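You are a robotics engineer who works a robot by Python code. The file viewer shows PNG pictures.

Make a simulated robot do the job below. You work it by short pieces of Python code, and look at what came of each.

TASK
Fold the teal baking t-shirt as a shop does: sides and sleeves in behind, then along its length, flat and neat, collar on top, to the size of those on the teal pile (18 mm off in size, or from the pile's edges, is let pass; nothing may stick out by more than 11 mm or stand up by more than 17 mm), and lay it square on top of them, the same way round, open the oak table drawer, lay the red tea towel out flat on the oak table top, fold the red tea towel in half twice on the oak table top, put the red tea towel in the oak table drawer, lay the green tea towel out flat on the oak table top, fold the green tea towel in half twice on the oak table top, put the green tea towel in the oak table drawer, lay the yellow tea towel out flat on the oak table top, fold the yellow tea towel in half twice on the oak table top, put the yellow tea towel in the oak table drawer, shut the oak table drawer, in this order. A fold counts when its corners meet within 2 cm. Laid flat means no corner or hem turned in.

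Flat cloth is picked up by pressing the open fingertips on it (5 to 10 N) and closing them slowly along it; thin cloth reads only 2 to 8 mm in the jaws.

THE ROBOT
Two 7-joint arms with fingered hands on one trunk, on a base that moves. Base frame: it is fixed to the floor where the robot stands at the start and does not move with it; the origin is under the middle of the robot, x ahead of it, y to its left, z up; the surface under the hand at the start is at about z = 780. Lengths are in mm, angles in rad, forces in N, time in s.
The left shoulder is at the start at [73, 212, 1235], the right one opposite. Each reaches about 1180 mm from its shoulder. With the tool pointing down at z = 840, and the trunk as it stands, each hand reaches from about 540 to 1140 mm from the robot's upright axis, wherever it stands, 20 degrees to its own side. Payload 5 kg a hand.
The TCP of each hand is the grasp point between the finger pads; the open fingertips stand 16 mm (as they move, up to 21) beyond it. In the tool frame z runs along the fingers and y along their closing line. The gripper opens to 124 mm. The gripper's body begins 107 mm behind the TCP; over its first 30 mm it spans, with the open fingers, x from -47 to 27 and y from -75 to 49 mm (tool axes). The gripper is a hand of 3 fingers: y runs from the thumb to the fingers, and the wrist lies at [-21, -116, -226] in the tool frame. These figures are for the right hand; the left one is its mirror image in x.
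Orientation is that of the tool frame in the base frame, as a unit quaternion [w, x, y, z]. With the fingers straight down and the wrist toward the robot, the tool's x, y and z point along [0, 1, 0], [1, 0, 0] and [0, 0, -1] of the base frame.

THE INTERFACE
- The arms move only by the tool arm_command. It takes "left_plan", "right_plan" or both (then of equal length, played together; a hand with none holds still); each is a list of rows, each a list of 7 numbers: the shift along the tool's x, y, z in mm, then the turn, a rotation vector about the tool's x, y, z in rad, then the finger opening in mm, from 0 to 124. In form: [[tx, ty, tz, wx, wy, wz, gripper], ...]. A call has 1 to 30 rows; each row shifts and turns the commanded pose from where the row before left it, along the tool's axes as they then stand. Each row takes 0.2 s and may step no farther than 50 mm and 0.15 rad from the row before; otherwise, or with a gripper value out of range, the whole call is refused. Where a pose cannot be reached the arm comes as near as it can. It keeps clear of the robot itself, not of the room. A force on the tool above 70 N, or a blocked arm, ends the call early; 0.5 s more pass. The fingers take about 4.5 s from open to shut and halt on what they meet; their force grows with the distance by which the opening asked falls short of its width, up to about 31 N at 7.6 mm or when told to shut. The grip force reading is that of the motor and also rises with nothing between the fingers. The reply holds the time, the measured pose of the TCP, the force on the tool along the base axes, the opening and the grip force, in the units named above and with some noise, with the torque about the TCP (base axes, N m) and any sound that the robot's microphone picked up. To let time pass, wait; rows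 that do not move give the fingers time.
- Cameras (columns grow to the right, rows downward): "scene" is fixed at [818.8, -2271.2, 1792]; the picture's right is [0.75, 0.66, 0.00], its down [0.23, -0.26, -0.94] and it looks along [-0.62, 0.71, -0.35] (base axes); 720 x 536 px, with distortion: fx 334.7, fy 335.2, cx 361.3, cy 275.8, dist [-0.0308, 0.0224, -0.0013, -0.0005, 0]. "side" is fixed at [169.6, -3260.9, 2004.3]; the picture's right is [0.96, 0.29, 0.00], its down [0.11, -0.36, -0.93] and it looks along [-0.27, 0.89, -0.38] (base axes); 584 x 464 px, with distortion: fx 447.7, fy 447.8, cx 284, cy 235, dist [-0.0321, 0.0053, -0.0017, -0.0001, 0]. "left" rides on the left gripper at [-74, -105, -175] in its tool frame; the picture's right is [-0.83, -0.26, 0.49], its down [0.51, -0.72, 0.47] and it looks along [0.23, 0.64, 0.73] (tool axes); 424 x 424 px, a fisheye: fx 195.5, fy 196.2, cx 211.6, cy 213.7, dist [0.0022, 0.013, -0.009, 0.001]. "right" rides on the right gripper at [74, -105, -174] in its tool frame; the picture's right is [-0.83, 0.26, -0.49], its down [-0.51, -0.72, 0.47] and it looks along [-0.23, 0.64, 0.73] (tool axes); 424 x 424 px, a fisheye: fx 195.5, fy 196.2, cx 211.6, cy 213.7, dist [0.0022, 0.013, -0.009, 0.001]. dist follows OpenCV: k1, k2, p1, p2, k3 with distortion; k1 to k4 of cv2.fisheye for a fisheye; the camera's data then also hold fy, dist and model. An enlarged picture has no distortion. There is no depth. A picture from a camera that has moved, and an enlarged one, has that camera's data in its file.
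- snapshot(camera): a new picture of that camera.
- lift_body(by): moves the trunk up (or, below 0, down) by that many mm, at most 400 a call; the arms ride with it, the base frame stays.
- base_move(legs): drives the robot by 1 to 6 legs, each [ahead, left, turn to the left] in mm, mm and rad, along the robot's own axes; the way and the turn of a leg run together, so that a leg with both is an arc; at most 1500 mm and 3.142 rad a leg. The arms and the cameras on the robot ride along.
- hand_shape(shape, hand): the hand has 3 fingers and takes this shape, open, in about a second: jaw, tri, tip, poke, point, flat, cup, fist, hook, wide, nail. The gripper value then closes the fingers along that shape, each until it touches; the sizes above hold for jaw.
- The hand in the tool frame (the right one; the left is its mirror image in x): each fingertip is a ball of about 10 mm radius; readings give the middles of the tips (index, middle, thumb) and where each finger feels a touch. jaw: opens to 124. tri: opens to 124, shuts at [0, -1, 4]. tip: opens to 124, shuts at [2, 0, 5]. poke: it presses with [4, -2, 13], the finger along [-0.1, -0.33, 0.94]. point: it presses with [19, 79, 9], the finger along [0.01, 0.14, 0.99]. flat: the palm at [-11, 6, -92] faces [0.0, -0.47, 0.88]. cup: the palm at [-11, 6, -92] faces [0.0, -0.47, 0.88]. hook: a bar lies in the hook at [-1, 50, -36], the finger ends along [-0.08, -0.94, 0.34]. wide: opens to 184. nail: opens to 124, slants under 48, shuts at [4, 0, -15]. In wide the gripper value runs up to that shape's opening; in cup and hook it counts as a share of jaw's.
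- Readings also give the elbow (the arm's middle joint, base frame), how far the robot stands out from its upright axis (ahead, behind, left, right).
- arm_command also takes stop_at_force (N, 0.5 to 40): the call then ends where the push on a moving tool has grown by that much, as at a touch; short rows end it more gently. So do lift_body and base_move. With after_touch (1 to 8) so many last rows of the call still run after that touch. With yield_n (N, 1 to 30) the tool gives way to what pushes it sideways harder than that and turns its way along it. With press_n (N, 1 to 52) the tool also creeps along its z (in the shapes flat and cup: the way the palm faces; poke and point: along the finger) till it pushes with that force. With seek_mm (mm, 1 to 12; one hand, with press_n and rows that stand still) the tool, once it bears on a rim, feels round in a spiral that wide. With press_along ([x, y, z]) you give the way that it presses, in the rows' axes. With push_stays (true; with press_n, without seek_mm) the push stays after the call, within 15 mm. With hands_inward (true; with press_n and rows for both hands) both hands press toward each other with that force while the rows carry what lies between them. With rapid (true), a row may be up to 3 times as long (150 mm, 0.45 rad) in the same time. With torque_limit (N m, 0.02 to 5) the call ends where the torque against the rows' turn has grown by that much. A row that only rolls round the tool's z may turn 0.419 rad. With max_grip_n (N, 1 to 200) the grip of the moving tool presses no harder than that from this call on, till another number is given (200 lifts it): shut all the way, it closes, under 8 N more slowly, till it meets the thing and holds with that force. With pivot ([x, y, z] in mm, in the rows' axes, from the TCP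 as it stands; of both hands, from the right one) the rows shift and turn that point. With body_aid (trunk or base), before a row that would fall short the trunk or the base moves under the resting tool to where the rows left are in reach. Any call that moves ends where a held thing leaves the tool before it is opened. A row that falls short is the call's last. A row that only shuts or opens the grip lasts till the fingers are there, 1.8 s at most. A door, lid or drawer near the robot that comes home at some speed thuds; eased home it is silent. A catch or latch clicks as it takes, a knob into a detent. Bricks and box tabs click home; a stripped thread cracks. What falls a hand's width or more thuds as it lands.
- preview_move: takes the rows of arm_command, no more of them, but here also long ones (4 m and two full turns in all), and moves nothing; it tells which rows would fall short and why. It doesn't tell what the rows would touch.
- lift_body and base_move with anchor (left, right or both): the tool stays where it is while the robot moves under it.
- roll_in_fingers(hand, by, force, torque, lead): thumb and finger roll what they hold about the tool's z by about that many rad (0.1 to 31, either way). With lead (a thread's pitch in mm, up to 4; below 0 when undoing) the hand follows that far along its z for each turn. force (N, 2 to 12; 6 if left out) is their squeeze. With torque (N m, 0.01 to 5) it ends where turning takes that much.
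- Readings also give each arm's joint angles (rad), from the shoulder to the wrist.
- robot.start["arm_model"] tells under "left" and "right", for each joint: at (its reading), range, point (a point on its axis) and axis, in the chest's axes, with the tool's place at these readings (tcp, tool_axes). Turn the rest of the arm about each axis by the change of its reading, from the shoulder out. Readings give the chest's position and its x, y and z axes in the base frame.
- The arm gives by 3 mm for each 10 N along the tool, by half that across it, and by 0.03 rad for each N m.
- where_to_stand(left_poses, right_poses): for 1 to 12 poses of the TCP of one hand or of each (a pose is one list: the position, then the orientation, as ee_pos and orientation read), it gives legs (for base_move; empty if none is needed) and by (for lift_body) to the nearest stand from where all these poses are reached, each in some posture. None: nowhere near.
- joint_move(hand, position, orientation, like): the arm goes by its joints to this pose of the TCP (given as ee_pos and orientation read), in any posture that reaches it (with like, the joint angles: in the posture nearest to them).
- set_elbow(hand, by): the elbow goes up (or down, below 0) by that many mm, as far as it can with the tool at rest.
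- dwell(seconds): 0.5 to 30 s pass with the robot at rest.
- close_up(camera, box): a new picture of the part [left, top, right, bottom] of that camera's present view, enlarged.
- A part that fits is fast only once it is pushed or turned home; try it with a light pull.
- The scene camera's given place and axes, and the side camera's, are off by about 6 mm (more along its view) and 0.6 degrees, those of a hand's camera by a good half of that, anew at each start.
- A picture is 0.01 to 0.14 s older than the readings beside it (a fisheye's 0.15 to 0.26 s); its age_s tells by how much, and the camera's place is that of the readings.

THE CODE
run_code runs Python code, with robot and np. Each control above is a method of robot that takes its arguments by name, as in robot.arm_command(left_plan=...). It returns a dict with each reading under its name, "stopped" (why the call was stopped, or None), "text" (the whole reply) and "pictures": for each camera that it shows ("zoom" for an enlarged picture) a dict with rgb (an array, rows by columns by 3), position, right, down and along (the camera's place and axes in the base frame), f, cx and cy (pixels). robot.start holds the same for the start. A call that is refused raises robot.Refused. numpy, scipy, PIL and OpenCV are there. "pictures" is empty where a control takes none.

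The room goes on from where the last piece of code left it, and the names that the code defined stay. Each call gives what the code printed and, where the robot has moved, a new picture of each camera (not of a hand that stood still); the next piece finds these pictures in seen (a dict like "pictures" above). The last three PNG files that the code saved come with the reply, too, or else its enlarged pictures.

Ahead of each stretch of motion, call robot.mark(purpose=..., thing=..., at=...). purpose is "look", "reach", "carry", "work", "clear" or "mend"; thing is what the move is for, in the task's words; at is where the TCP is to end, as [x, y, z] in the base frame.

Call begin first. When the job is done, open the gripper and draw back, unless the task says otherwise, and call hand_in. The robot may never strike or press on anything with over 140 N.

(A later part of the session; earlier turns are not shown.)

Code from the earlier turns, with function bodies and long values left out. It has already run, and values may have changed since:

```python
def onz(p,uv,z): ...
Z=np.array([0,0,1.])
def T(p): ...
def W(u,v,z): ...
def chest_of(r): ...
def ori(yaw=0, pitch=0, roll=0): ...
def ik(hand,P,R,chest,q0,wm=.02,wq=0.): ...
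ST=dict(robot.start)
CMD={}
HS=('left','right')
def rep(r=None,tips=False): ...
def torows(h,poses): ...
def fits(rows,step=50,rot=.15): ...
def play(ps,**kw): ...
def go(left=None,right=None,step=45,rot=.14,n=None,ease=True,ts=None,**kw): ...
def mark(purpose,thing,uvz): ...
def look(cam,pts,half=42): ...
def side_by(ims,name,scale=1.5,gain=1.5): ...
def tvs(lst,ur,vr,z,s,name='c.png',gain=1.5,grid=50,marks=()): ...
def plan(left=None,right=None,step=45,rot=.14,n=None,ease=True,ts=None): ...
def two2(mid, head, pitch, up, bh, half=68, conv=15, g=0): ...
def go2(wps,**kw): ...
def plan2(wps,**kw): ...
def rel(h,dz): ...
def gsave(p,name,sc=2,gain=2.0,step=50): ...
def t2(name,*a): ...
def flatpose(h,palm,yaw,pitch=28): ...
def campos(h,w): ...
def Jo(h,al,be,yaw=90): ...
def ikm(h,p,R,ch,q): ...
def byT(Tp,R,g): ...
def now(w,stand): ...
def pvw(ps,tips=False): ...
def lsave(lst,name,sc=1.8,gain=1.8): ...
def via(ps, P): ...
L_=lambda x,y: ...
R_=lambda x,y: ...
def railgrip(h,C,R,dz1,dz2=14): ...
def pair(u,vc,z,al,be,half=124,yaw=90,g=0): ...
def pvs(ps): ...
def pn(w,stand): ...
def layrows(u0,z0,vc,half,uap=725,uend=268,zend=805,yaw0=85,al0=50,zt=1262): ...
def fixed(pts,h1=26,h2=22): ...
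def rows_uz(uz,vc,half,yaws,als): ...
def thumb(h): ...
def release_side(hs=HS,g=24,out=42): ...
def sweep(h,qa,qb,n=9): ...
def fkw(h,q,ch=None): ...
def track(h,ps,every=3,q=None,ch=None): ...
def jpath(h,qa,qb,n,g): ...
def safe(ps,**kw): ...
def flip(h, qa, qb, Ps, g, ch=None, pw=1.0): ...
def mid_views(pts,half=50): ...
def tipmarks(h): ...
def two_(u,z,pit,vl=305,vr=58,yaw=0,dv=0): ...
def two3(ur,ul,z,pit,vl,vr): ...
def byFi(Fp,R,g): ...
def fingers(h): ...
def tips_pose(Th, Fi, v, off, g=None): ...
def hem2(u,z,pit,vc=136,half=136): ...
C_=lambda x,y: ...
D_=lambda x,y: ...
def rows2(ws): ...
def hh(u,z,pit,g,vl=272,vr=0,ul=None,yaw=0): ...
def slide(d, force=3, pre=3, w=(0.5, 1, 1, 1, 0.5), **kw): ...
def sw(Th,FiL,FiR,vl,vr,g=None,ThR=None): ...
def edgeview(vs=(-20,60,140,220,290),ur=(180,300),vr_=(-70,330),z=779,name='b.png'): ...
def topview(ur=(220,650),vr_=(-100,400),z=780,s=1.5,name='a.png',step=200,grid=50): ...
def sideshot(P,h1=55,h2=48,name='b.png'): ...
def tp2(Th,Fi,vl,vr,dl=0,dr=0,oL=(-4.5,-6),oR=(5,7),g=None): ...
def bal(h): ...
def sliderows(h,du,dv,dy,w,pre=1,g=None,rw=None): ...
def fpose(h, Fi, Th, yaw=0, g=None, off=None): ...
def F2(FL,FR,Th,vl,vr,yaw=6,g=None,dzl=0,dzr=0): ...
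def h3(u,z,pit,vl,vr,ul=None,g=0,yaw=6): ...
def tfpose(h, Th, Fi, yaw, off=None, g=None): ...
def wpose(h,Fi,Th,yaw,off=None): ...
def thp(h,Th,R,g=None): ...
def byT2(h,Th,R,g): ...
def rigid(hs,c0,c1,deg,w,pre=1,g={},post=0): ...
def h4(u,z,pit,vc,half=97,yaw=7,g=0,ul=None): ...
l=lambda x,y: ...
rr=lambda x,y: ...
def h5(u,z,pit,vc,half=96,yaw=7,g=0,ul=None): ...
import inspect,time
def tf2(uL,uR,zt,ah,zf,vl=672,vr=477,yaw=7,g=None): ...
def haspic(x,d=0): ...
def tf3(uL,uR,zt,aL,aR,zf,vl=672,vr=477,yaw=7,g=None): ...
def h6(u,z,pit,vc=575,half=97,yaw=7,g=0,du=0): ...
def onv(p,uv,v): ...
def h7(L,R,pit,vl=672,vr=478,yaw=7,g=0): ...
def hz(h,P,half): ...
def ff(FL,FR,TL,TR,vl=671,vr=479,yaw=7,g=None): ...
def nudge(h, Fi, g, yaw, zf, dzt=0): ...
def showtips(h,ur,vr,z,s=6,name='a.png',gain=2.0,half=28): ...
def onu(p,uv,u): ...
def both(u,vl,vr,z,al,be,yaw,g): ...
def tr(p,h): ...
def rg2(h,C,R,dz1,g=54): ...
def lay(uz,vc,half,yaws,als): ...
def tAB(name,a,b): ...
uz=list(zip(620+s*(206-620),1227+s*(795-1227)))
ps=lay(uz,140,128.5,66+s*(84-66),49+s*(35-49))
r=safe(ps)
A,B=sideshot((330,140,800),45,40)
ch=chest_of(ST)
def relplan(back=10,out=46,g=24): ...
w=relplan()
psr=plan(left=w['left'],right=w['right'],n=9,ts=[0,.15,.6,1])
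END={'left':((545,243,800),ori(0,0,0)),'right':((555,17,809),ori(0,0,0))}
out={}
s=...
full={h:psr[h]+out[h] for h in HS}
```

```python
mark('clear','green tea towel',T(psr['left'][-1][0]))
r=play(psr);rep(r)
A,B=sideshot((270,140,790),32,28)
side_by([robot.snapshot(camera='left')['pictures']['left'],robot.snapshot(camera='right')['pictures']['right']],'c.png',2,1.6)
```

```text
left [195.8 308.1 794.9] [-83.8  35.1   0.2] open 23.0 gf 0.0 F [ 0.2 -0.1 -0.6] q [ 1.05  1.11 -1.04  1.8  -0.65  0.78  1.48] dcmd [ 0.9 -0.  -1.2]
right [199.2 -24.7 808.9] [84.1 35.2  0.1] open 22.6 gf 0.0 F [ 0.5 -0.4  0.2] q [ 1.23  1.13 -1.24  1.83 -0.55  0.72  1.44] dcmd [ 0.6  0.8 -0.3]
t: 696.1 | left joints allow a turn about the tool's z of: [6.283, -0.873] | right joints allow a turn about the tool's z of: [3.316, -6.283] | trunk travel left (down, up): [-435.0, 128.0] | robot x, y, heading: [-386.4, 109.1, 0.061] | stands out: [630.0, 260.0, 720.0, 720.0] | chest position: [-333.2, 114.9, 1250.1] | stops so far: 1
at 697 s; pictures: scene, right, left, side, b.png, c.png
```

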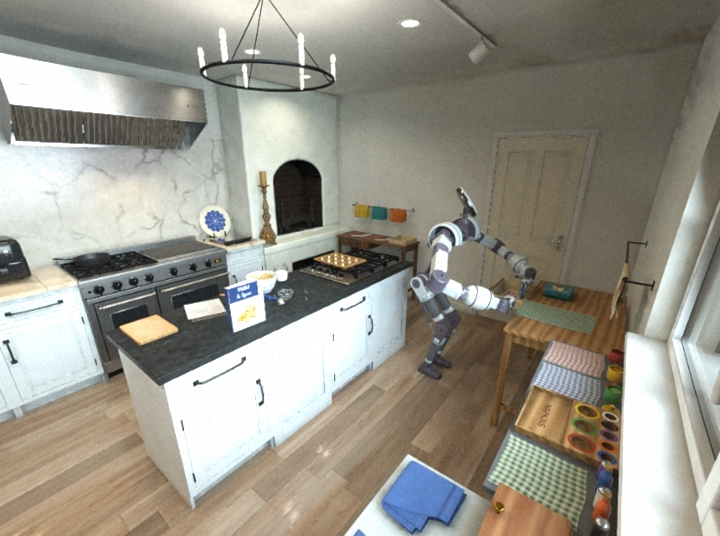

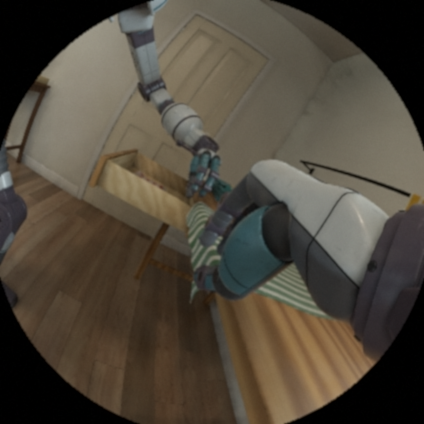

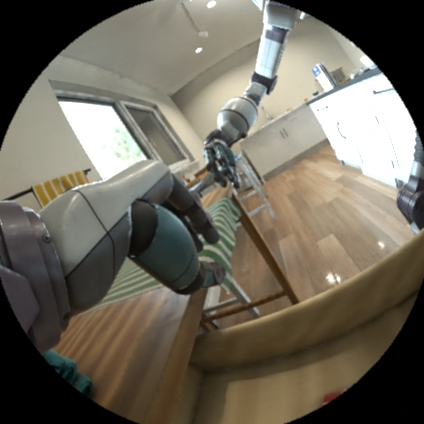

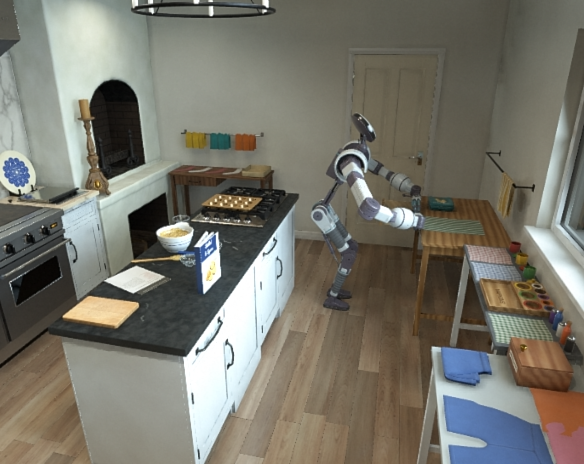

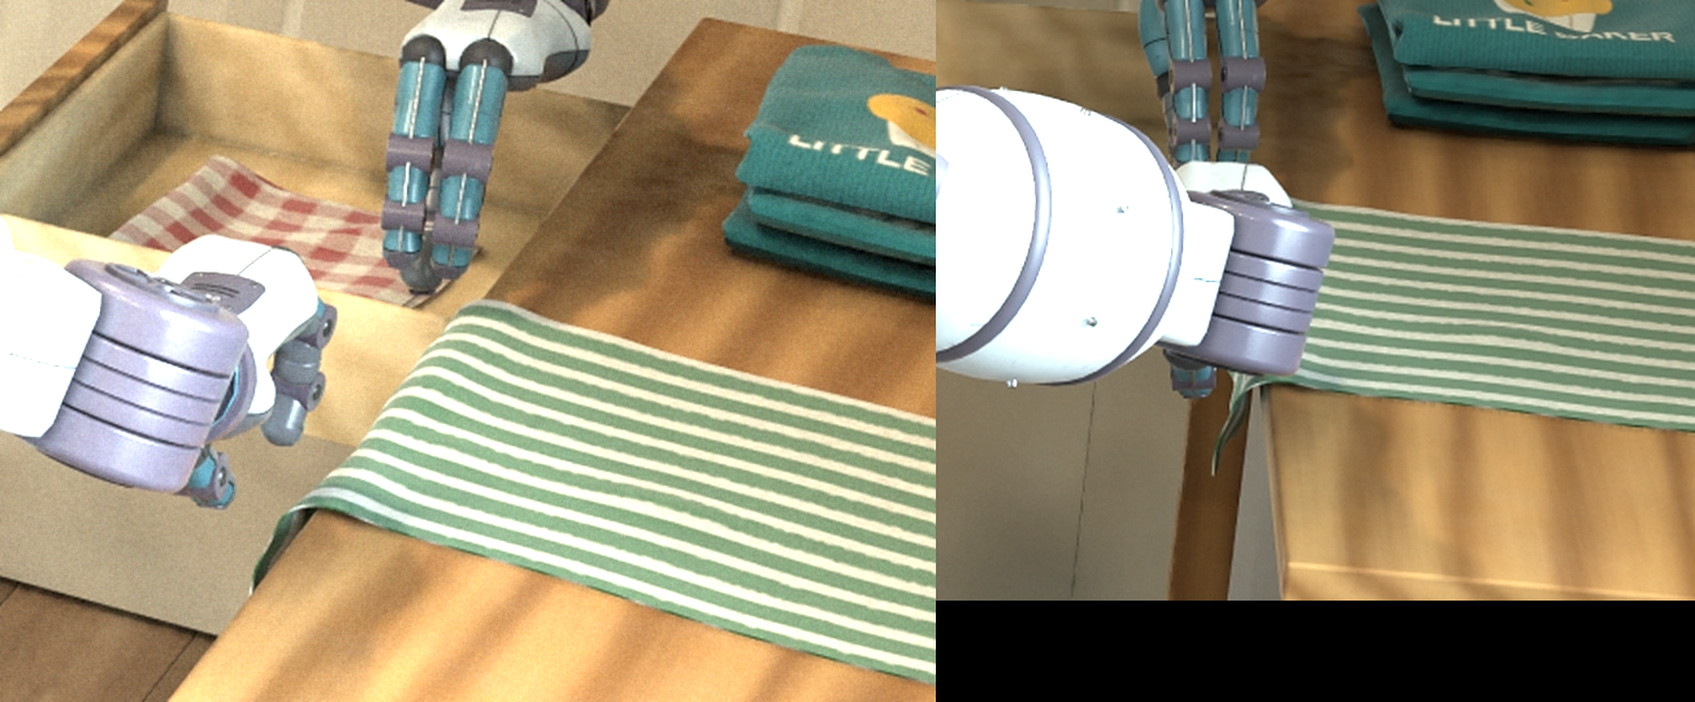

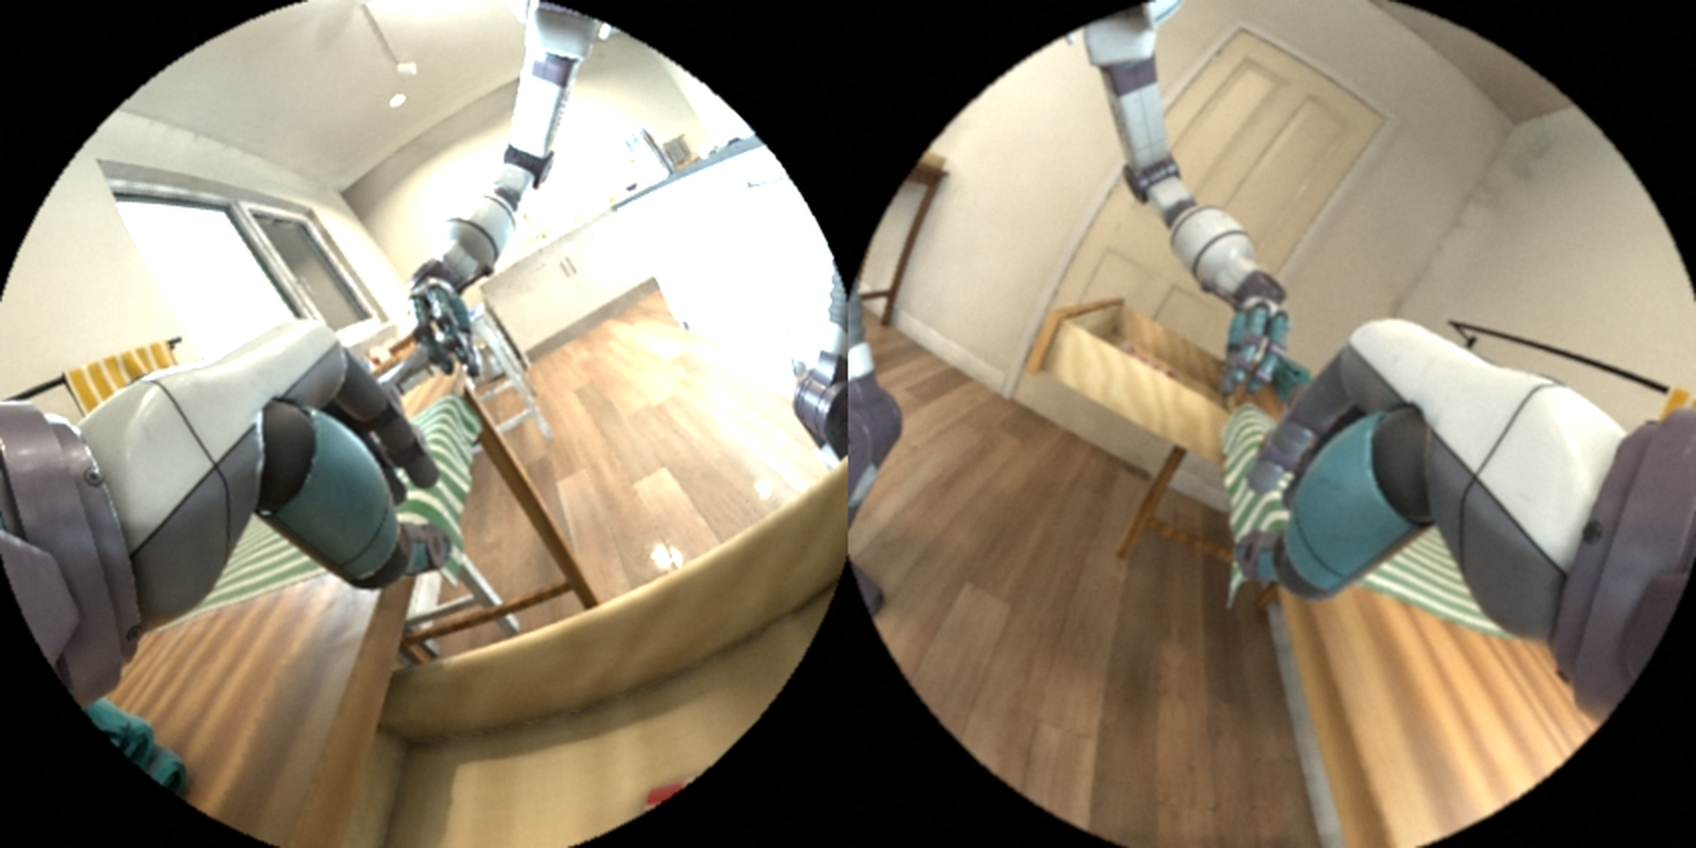

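```python
mark('reach','green tea towel',END['left'][0])
r=play({h:out[h][:13] for h in HS});rep(r);print([T(ST[h+'_elbow']).round() for h in HS])
ok=all(ST[h+'_joint angles'][5]<-.1 and T(ST[h+'_elbow'])[2]>950 for h in HS) and not r['stopped']
if ok:
    r=safe({h:out[h][13:] for h in HS});rep(r,True)
    FX=topview((150,750),(-80,360),779,1.5,'a.png')
```

```text
left [448.6 260.5 910.8] [-23.1  36.8  -5.9] open 39.7 gf 0.1 F [ 0.2 -0.3 -0.3] q [ 1.68  0.95 -1.58  1.85 -0.13 -0.44  1.61] dcmd [ 2.1 -0.8 -0.7]
right [455.7   6.4 920.4] [25.2 35.6  3.4] open 39.8 gf 0.1 F [ 0.8 -0.6  0.1] q [ 1.71  0.95 -1.58  1.85 -0.02 -0.44  1.49] dcmd [ 0.9  1.3 -1.3]
t: 700.7 | left joints allow a turn about the tool's z of: [5.236, -2.618] | right joints allow a turn about the tool's z of: [2.618, -5.236] | trunk travel left (down, up): [-435.0, 128.0] | robot x, y, heading: [-386.4, 109.1, 0.061] | stands out: [890.0, 260.0, 660.0, 660.0] | chest position: [-333.2, 114.8, 1250.1] | stops so far: 1
[array([ -22.,  715., 1131.]), array([ -16., -445., 1140.])]
7: every row is in reach
left [546.7 243.2 799.5] [-0.1  0.2 -0.2] open 46.9 gf 0.1 F [-0.2 -0.4 -0.4] q [ 1.96  0.48 -1.93  1.31  0.95 -0.81  1.2 ] dcmd [ 1.7  0.2 -0.5]
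    tips [[-9.2, 34.9, 4.9], [16.2, 34.9, 4.5], [-0.3, -35.2, 3.9]] [[581.6, 233.9, 794.8], [581.6, 259.3, 795.1], [511.5, 242.9, 795.5]]
right [555.7  17.7 807.2] [-0.1  0.   0.2] open 48.2 gf 0.1 F [ 0.4 -0.5  0.3] q [ 1.95  0.5  -1.89  1.28  0.97 -0.83  1.15] dcmd [ 0.7  0.7 -1.8]
    tips [[8.3, 33.3, 5.4], [-15.5, 33.9, 4.9], [-0.2, -35.3, 2.7]] [[589.0, 26.0, 801.8], [589.6, 2.2, 802.3], [520.4, 17.6, 804.5]]
t: 703.3 | left joints allow a turn about the tool's z of: [0.524, -1.745] | right joints allow a turn about the tool's z of: [1.745, -1.571] | trunk travel left (down, up): [-435.0, 128.0] | robot x, y, heading: [-386.4, 109.1, 0.061] | stands out: [1010.0, 260.0, 500.0, 500.0] | chest position: [-333.7, 114.7, 1250.5] | stops so far: 1
at 703 s; pictures: scene, right, left, side, a.png
```

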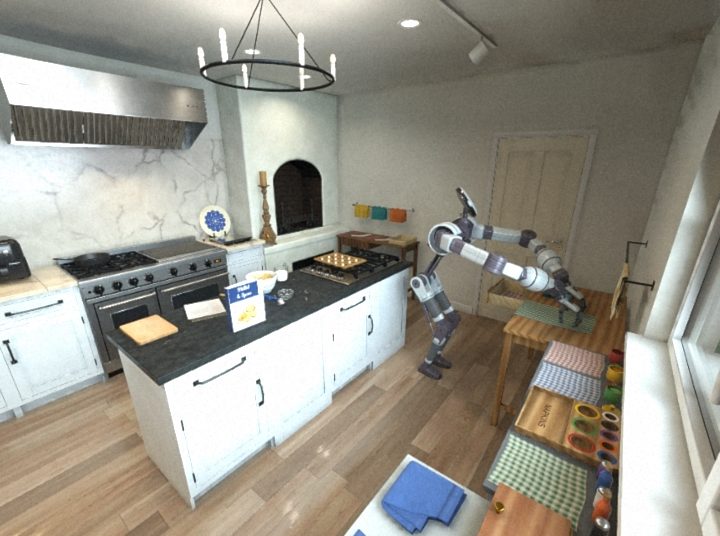

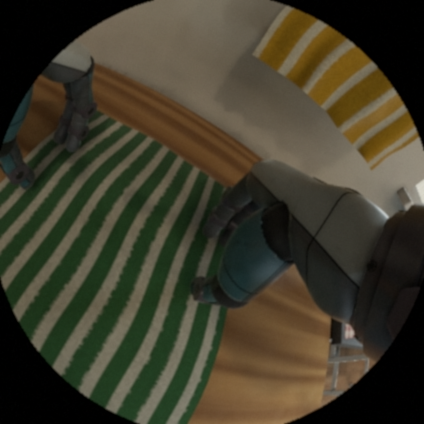

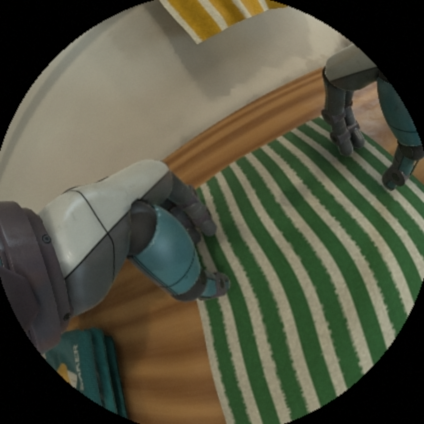

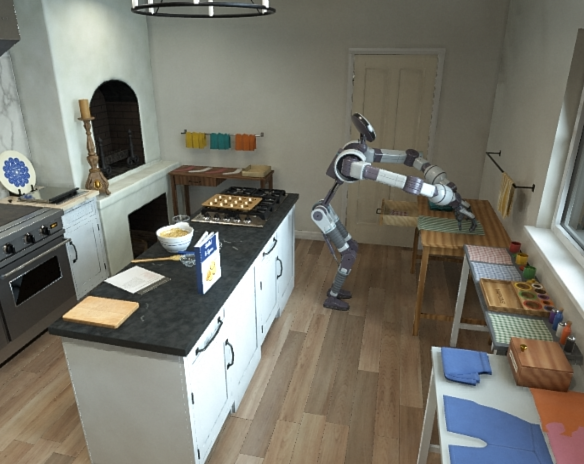

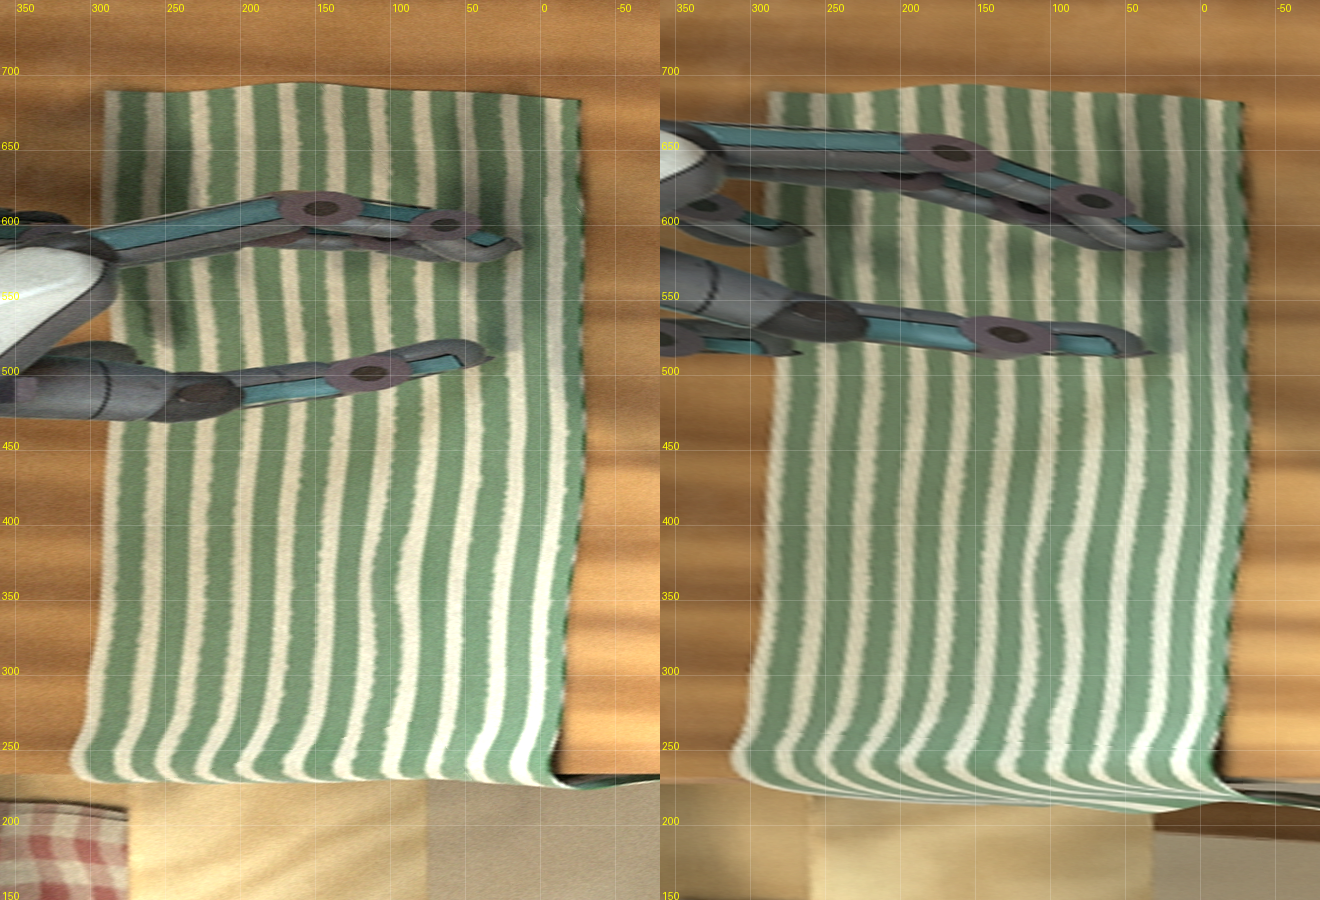

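```python
go(left=[((545,243,791),(0,.6,0),50)],right=[((555,17,802),(0,.6,0),50)],n=2,ease=False)
mark('work','green tea towel',(613,249,790))
r=slide({'left':(68,6,0),'right':(73,6,0)},force=3,pre=3,w=(.4,.8,1,1,1,.8,.4));rep(r,True)
FX=topview((180,800),(-80,360),779,1.5,'a.png')
A,B=sideshot((400,140,790),50,44)
```

```text
left [613.9 248.1 787.6] [ 0.2  0.3 -0.3] open 49.6 gf 0.1 F [-1.6 -0.2  3.6] q [ 1.9   0.37 -1.87  1.    1.09 -0.74  0.97] dcmd [0. 0. 0.]
    tips [[-9.0, 34.1, 5.4], [16.2, 34.9, 4.5], [0.3, -36.1, 3.1]] [[648.0, 239.2, 782.4], [648.7, 264.4, 783.2], [577.8, 248.3, 784.3]]
right [628.4  24.2 800.9] [-0.1  0.6 -0. ] open 51.5 gf 0.0 F [-0.1 -0.5  0.8] q [ 1.89  0.35 -1.82  0.95  1.09 -0.76  0.92] dcmd [0. 0. 0.]
    tips [[8.7, 34.2, 4.8], [-16.0, 34.8, 5.1], [-1.0, -36.7, 2.9]] [[662.7, 32.8, 796.5], [663.2, 8.1, 796.2], [591.7, 23.3, 797.6]]
t: 706.6 | left joints allow a turn about the tool's z of: [1.047, -1.222] | right joints allow a turn about the tool's z of: [1.047, -1.047] | trunk travel left (down, up): [-435.0, 128.0] | robot x, y, heading: [-386.4, 109.1, 0.061] | stands out: [1080.0, 260.0, 440.0, 430.0] | chest position: [-334.1, 114.6, 1250.5] | stops so far: 1
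at 707 s; pictures: scene, right, left, side, a.png, b.png
```

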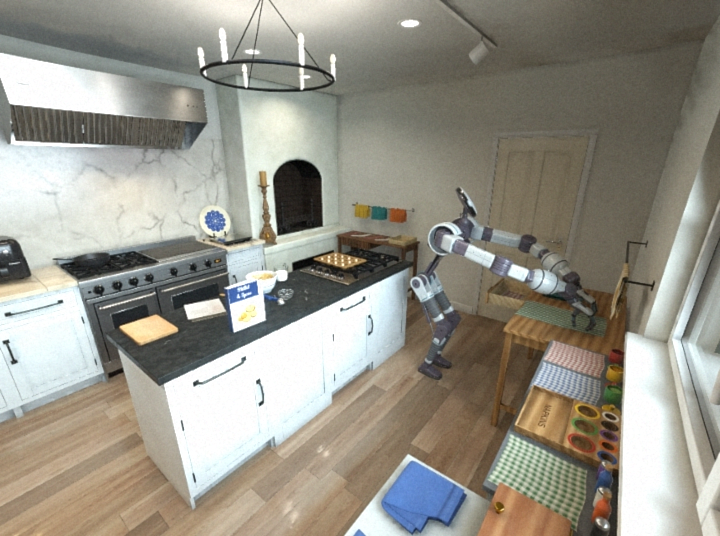

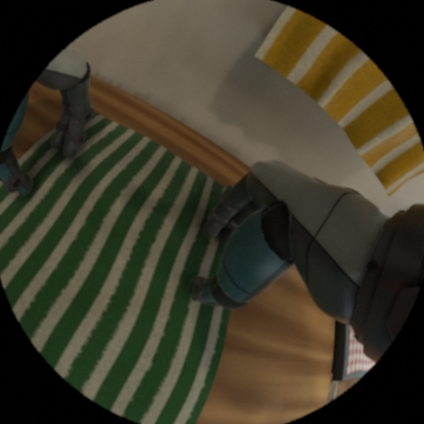

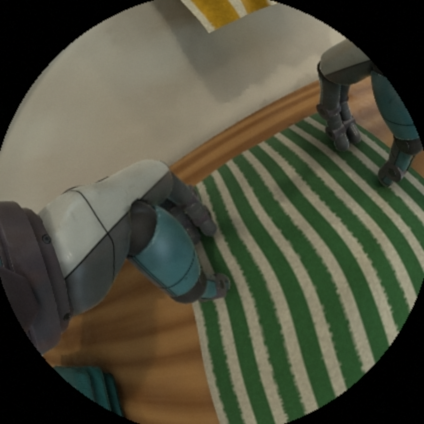

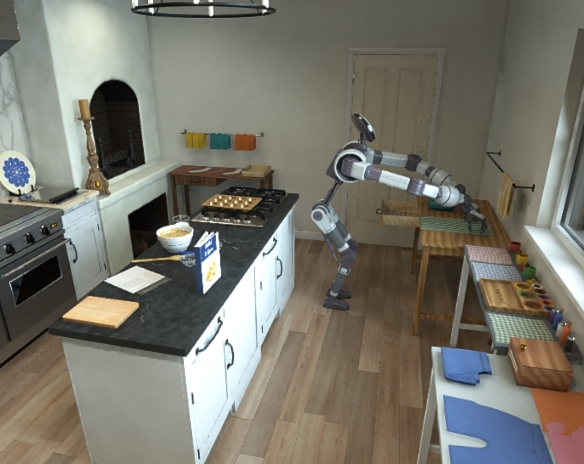

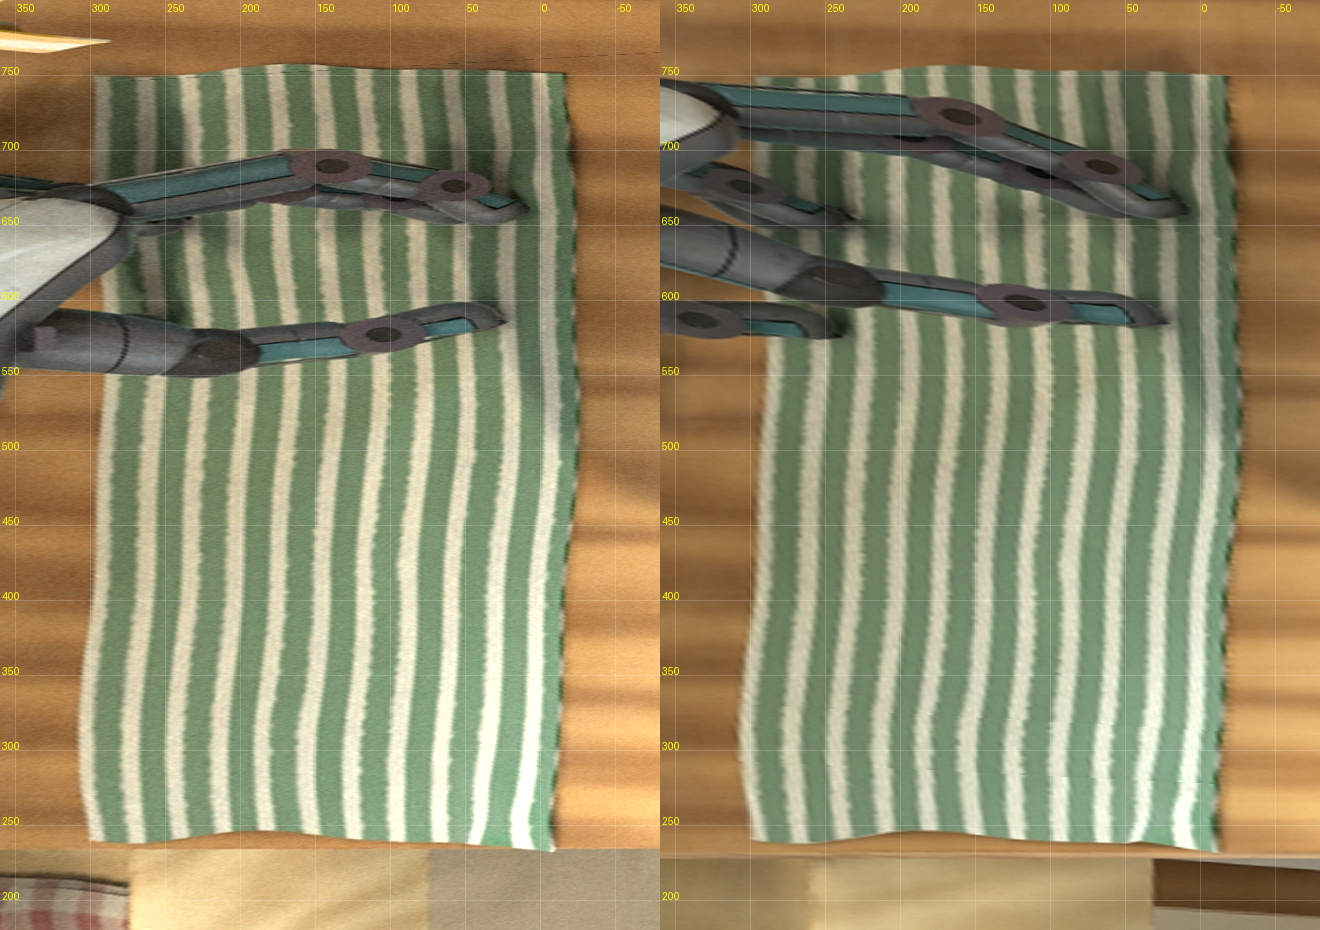

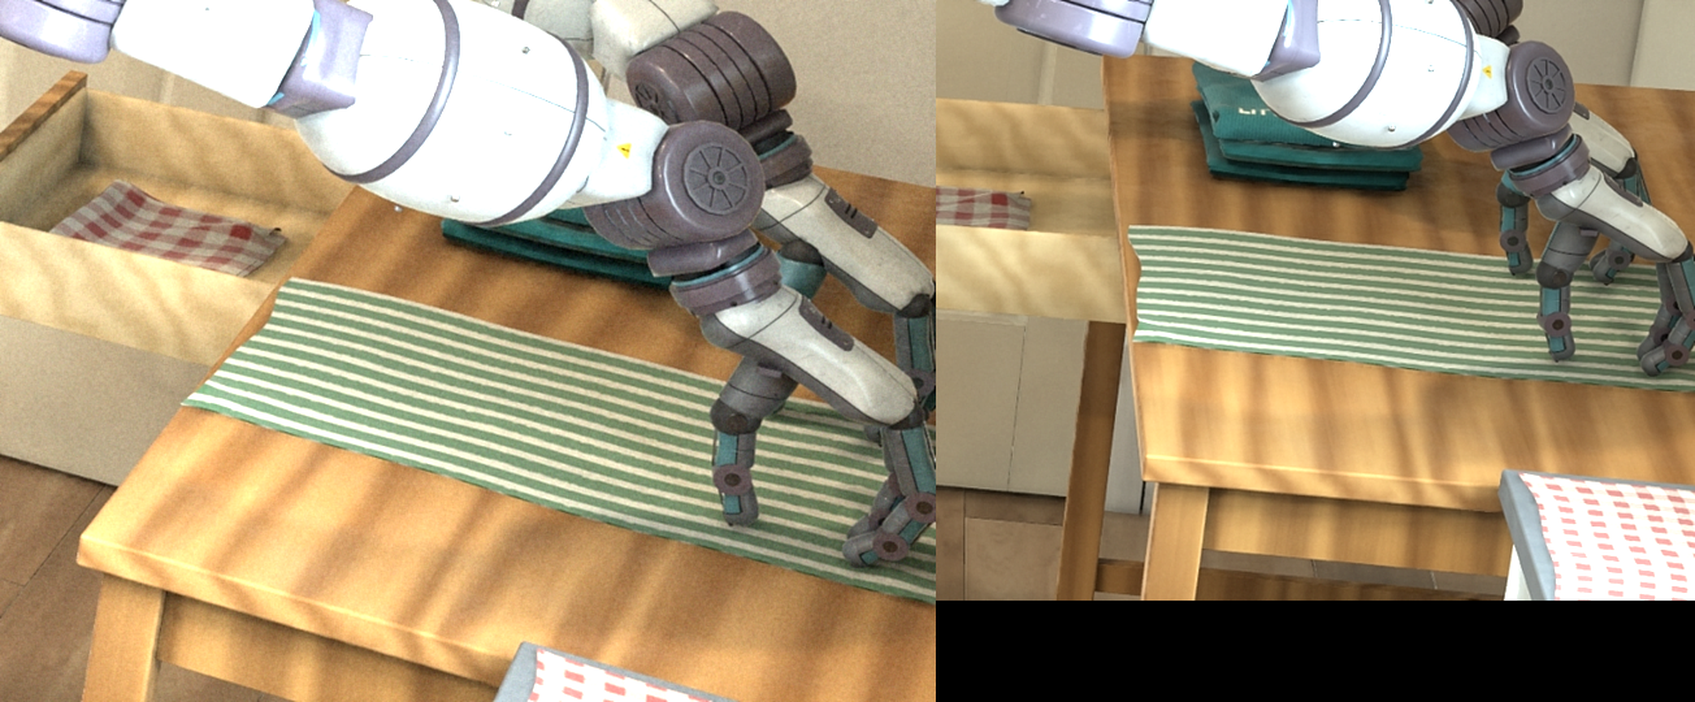

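```python
r=slide({'left':(8,0,0),'right':(10,0,0)},force=3,pre=1,w=(1,1))
vl,vr=277,13
pre=F2((278,787.5),(273,787.5),(215,760),vl,vr,yaw=0,dzl=32,dzr=32)
wps=[dict(left=((610,250,822),(0,1,0),50),right=((625,22,833),(0,1,0),50)),dict(left=((400,268,845),(0,12,0),50),right=((410,14,853),(0,12,0),50)),pre]
ps=plan2(wps,n=14)
for h in HS: track(h,ps[h],5)
mark('reach','green tea towel',pre['left'][0])
r=safe(ps);rep(r)
FX=topview((180,800),(-80,360),779,1.5,'a.png')
A,B=sideshot((500,140,790),62,52)
pts=[W(250,v,779) for v in(0,140,290)]
LL=look('left',pts[1:],36);LR=look('right',pts[:2],36)
tvs([LL,LR],(190,330),(-50,340),776,2.2,'c.png',gain=1.8,grid=20)
```

```text
l [513. 258. 840.] [ 0.  7. -0.] [ 1.9   0.63 -1.77  1.54  0.7  -0.93  1.3 ] 0 [  90.  600. 1180.]
    l [338. 273. 838.] [-0. 16.  0.] [ 1.74  0.88 -1.73  2.09  0.23 -1.19  1.59] 0 [  10.  690. 1140.]
    l [240. 280. 806.] [ 0. 24. -0.] [ 1.53  0.96 -1.74  2.28 -0.14 -1.33  1.7 ] 0 [ -50.  720. 1090.]
    r [523.  17. 849.] [-0.  7.  0.] [ 1.9   0.62 -1.74  1.52  0.71 -0.94  1.27] 0 [ 100. -320. 1180.]
    r [347.  13. 846.] [ 0. 17.  0.] [ 1.73  0.85 -1.7   2.08  0.23 -1.22  1.58] 0 [  20. -410. 1130.]
    r [247.  11. 815.] [-0. 25.  0.] [ 1.52  0.91 -1.73  2.28 -0.16 -1.38  1.7 ] 0 [ -30. -430. 1080.]
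14: every row is in reach
left [241.  281.4 804. ] [-0.  23.7 -0. ] open 48.3 gf 0.0 F [ 0.2 -0.5 -0.4] q [ 1.76  0.92 -2.01  2.28 -0.13 -1.35  1.86] dcmd [ 0.6  1.4 -2.1]
right [247.6  11.4 814.2] [ 0.  25.2  0.1] open 43.7 gf 0.0 F [ 0.4 -0.2  0.3] q [ 1.74  0.87 -1.96  2.28 -0.13 -1.4   1.84] dcmd [ 0.4  0.4 -0.3]
t: 711.6 | left joints allow a turn about the tool's z of: [1.396, -1.222] | right joints allow a turn about the tool's z of: [0.873, -1.571] | trunk travel left (down, up): [-435.0, 128.0] | robot x, y, heading: [-386.4, 109.1, 0.061] | stands out: [680.0, 260.0, 660.0, 640.0] | chest position: [-333.0, 115.0, 1249.5] | stops so far: 1
at 712 s; pictures: scene, right, left, side, a.png, b.png, c.png
```

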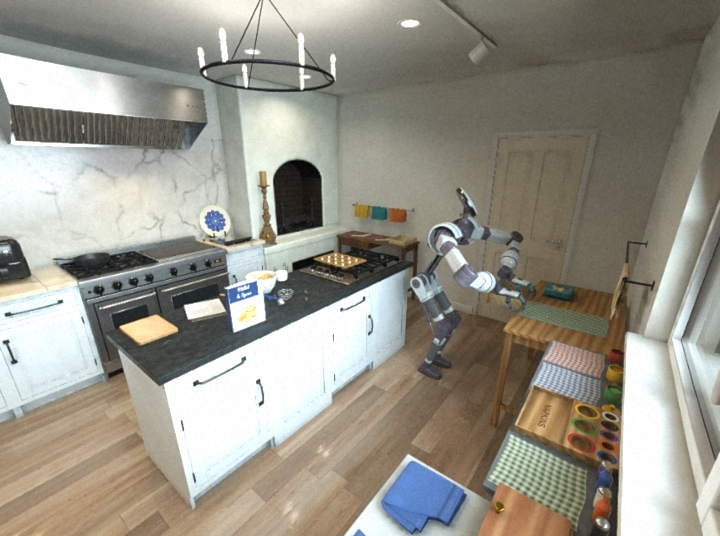

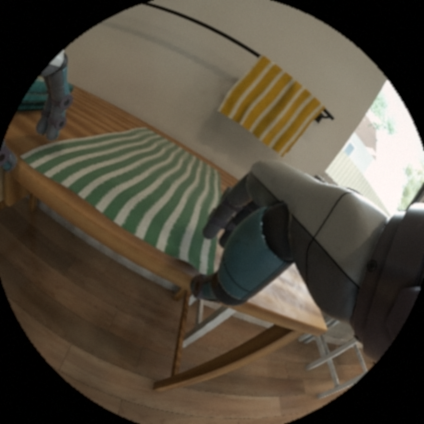

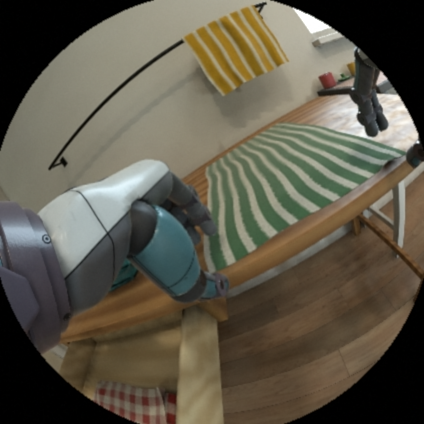

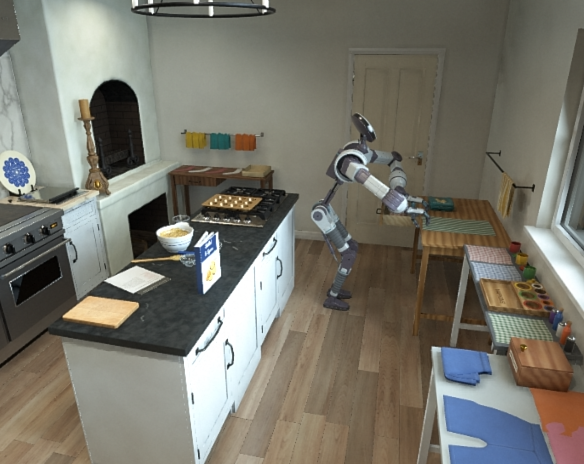

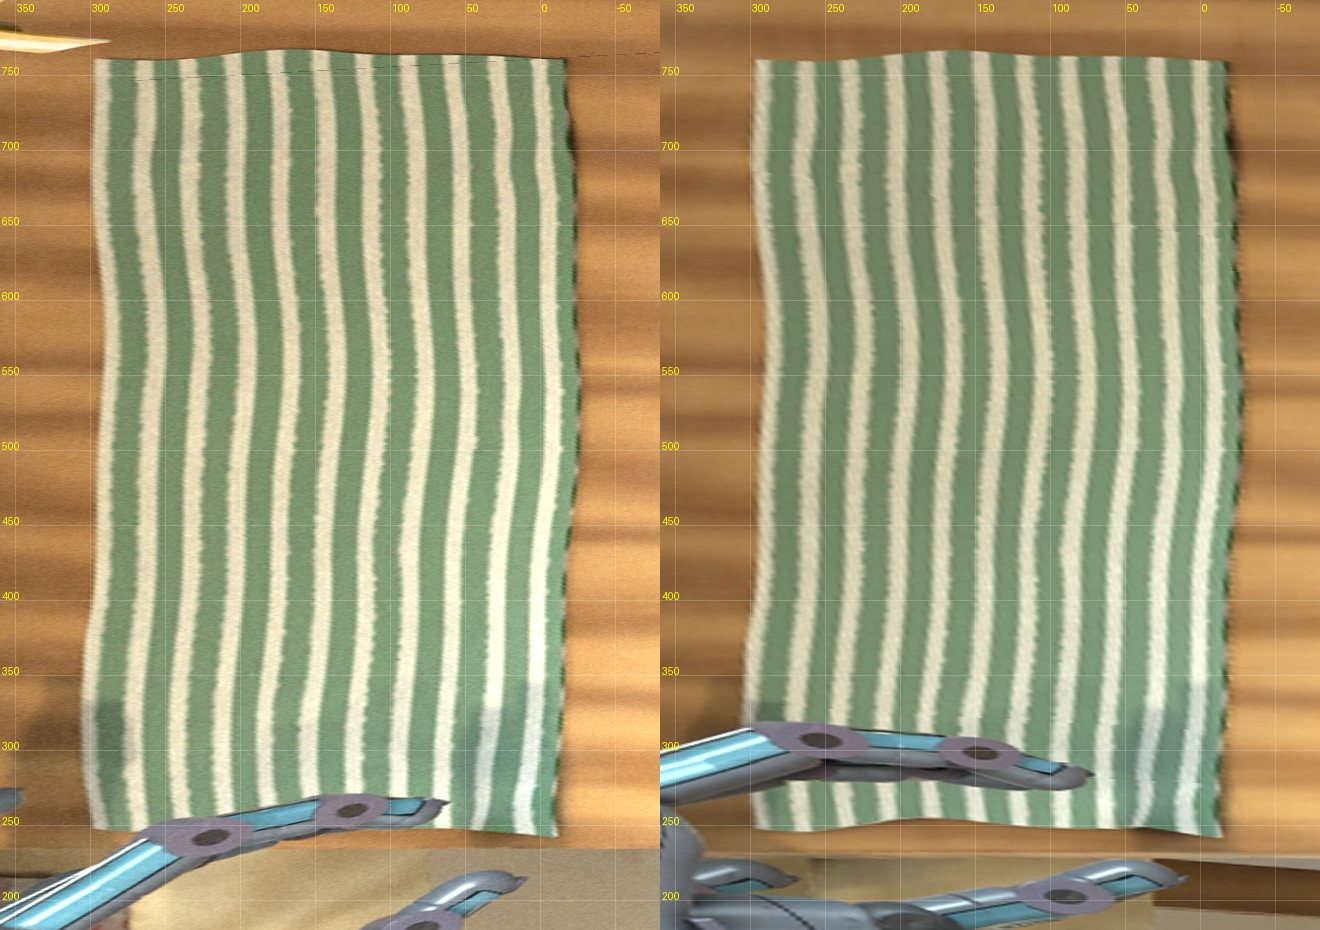

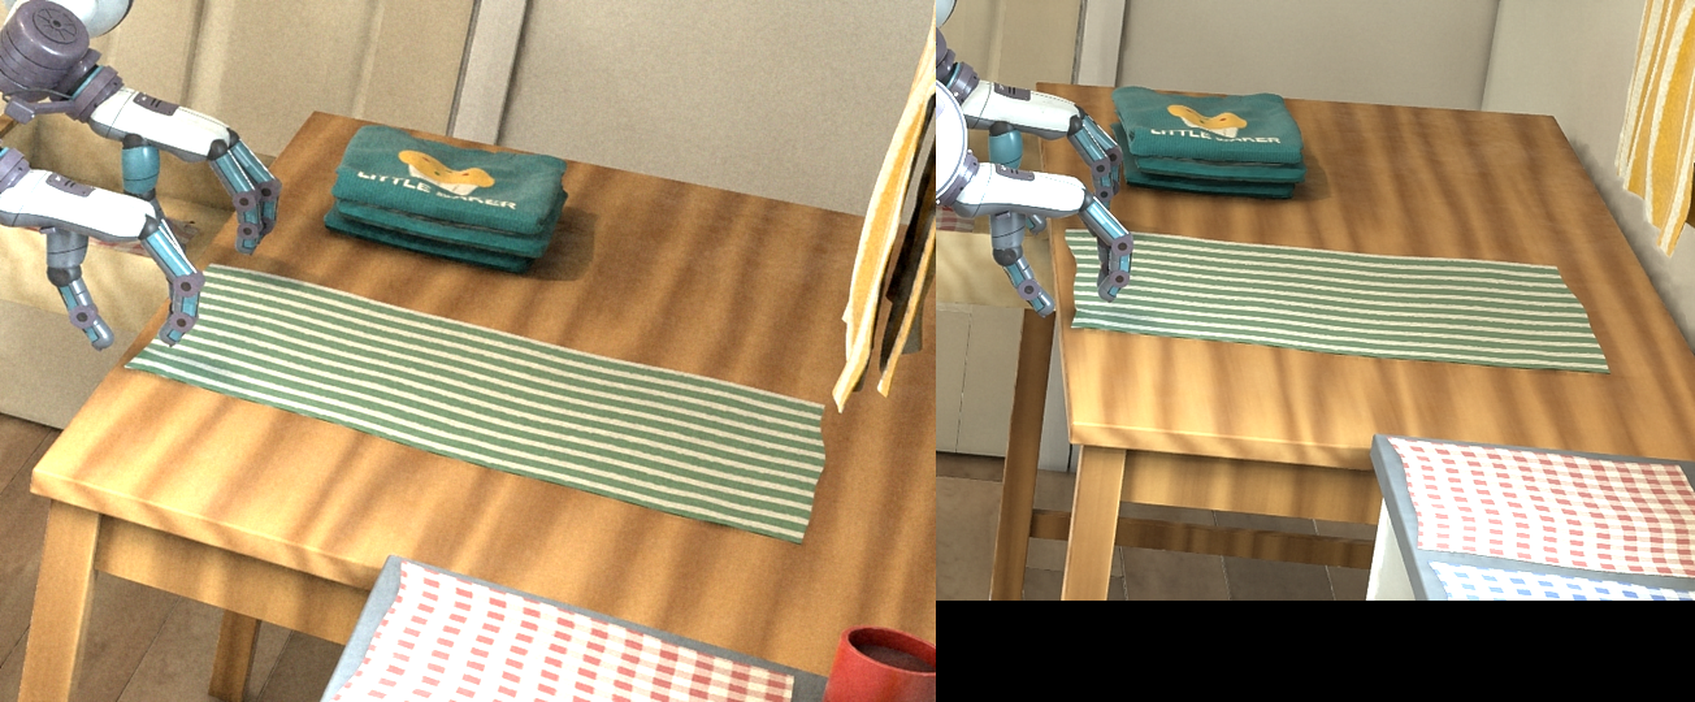

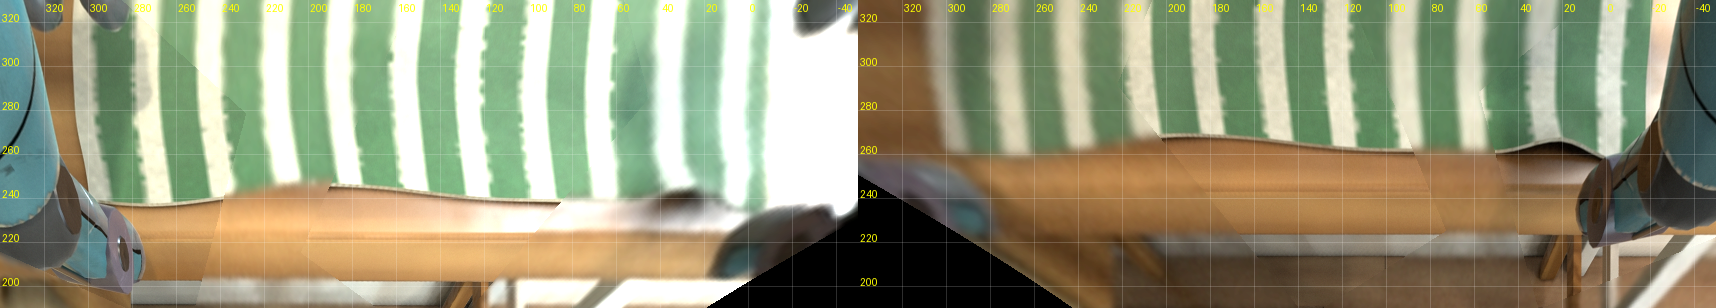

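```python
vl,vr=278,12
w0=F2((277,787.5),(273,787.5),(215,760),vl,vr,yaw=0,dzl=1)
mark('reach','green tea towel',w0['left'][0])
r=safe(plan2([w0],n=5));rep(r);print([(fingers(h).round(1),thumb(h).round(1)) for h in HS])
```

```text
5: every row is in reach
left [239.5 282.3 775.4] [-0.1 24.4  0.4] open 47.8 gf 0.0 F [-0.7  0.1  4. ] q [ 1.7   0.9  -2.01  2.24 -0.19 -1.34  1.88] dcmd [-0.3  1.3  0.3]
right [247.8  10.3 784.4] [ 0.  25.5  0.1] open 44.2 gf 0.1 F [-0.2 -0.4  4.6] q [ 1.69  0.86 -1.98  2.23 -0.18 -1.38  1.87] dcmd [0.6 0.3 1.9]
t: 713.1 | left_touch: [-, [10.3, 31.9, 16.3], -] | right_touch: [-, [-16.3, 29.5, 16.3], -] | left joints allow a turn about the tool's z of: [1.571, -1.396] | right joints allow a turn about the tool's z of: [1.222, -1.571] | trunk travel left (down, up): [-435.0, 128.0] | robot x, y, heading: [-386.4, 109.1, 0.061] | stands out: [680.0, 260.0, 650.0, 640.0] | chest position: [-333.9, 114.8, 1249.2] | stops so far: 1
[(array([271.6, 285.6, 785.2]), array([209.3, 282.9, 757.5])), (array([279. ,   5.8, 794.3]), array([219.6,  10.1, 765.7]))]
at 713 s; pictures: scene, right, left, side
```

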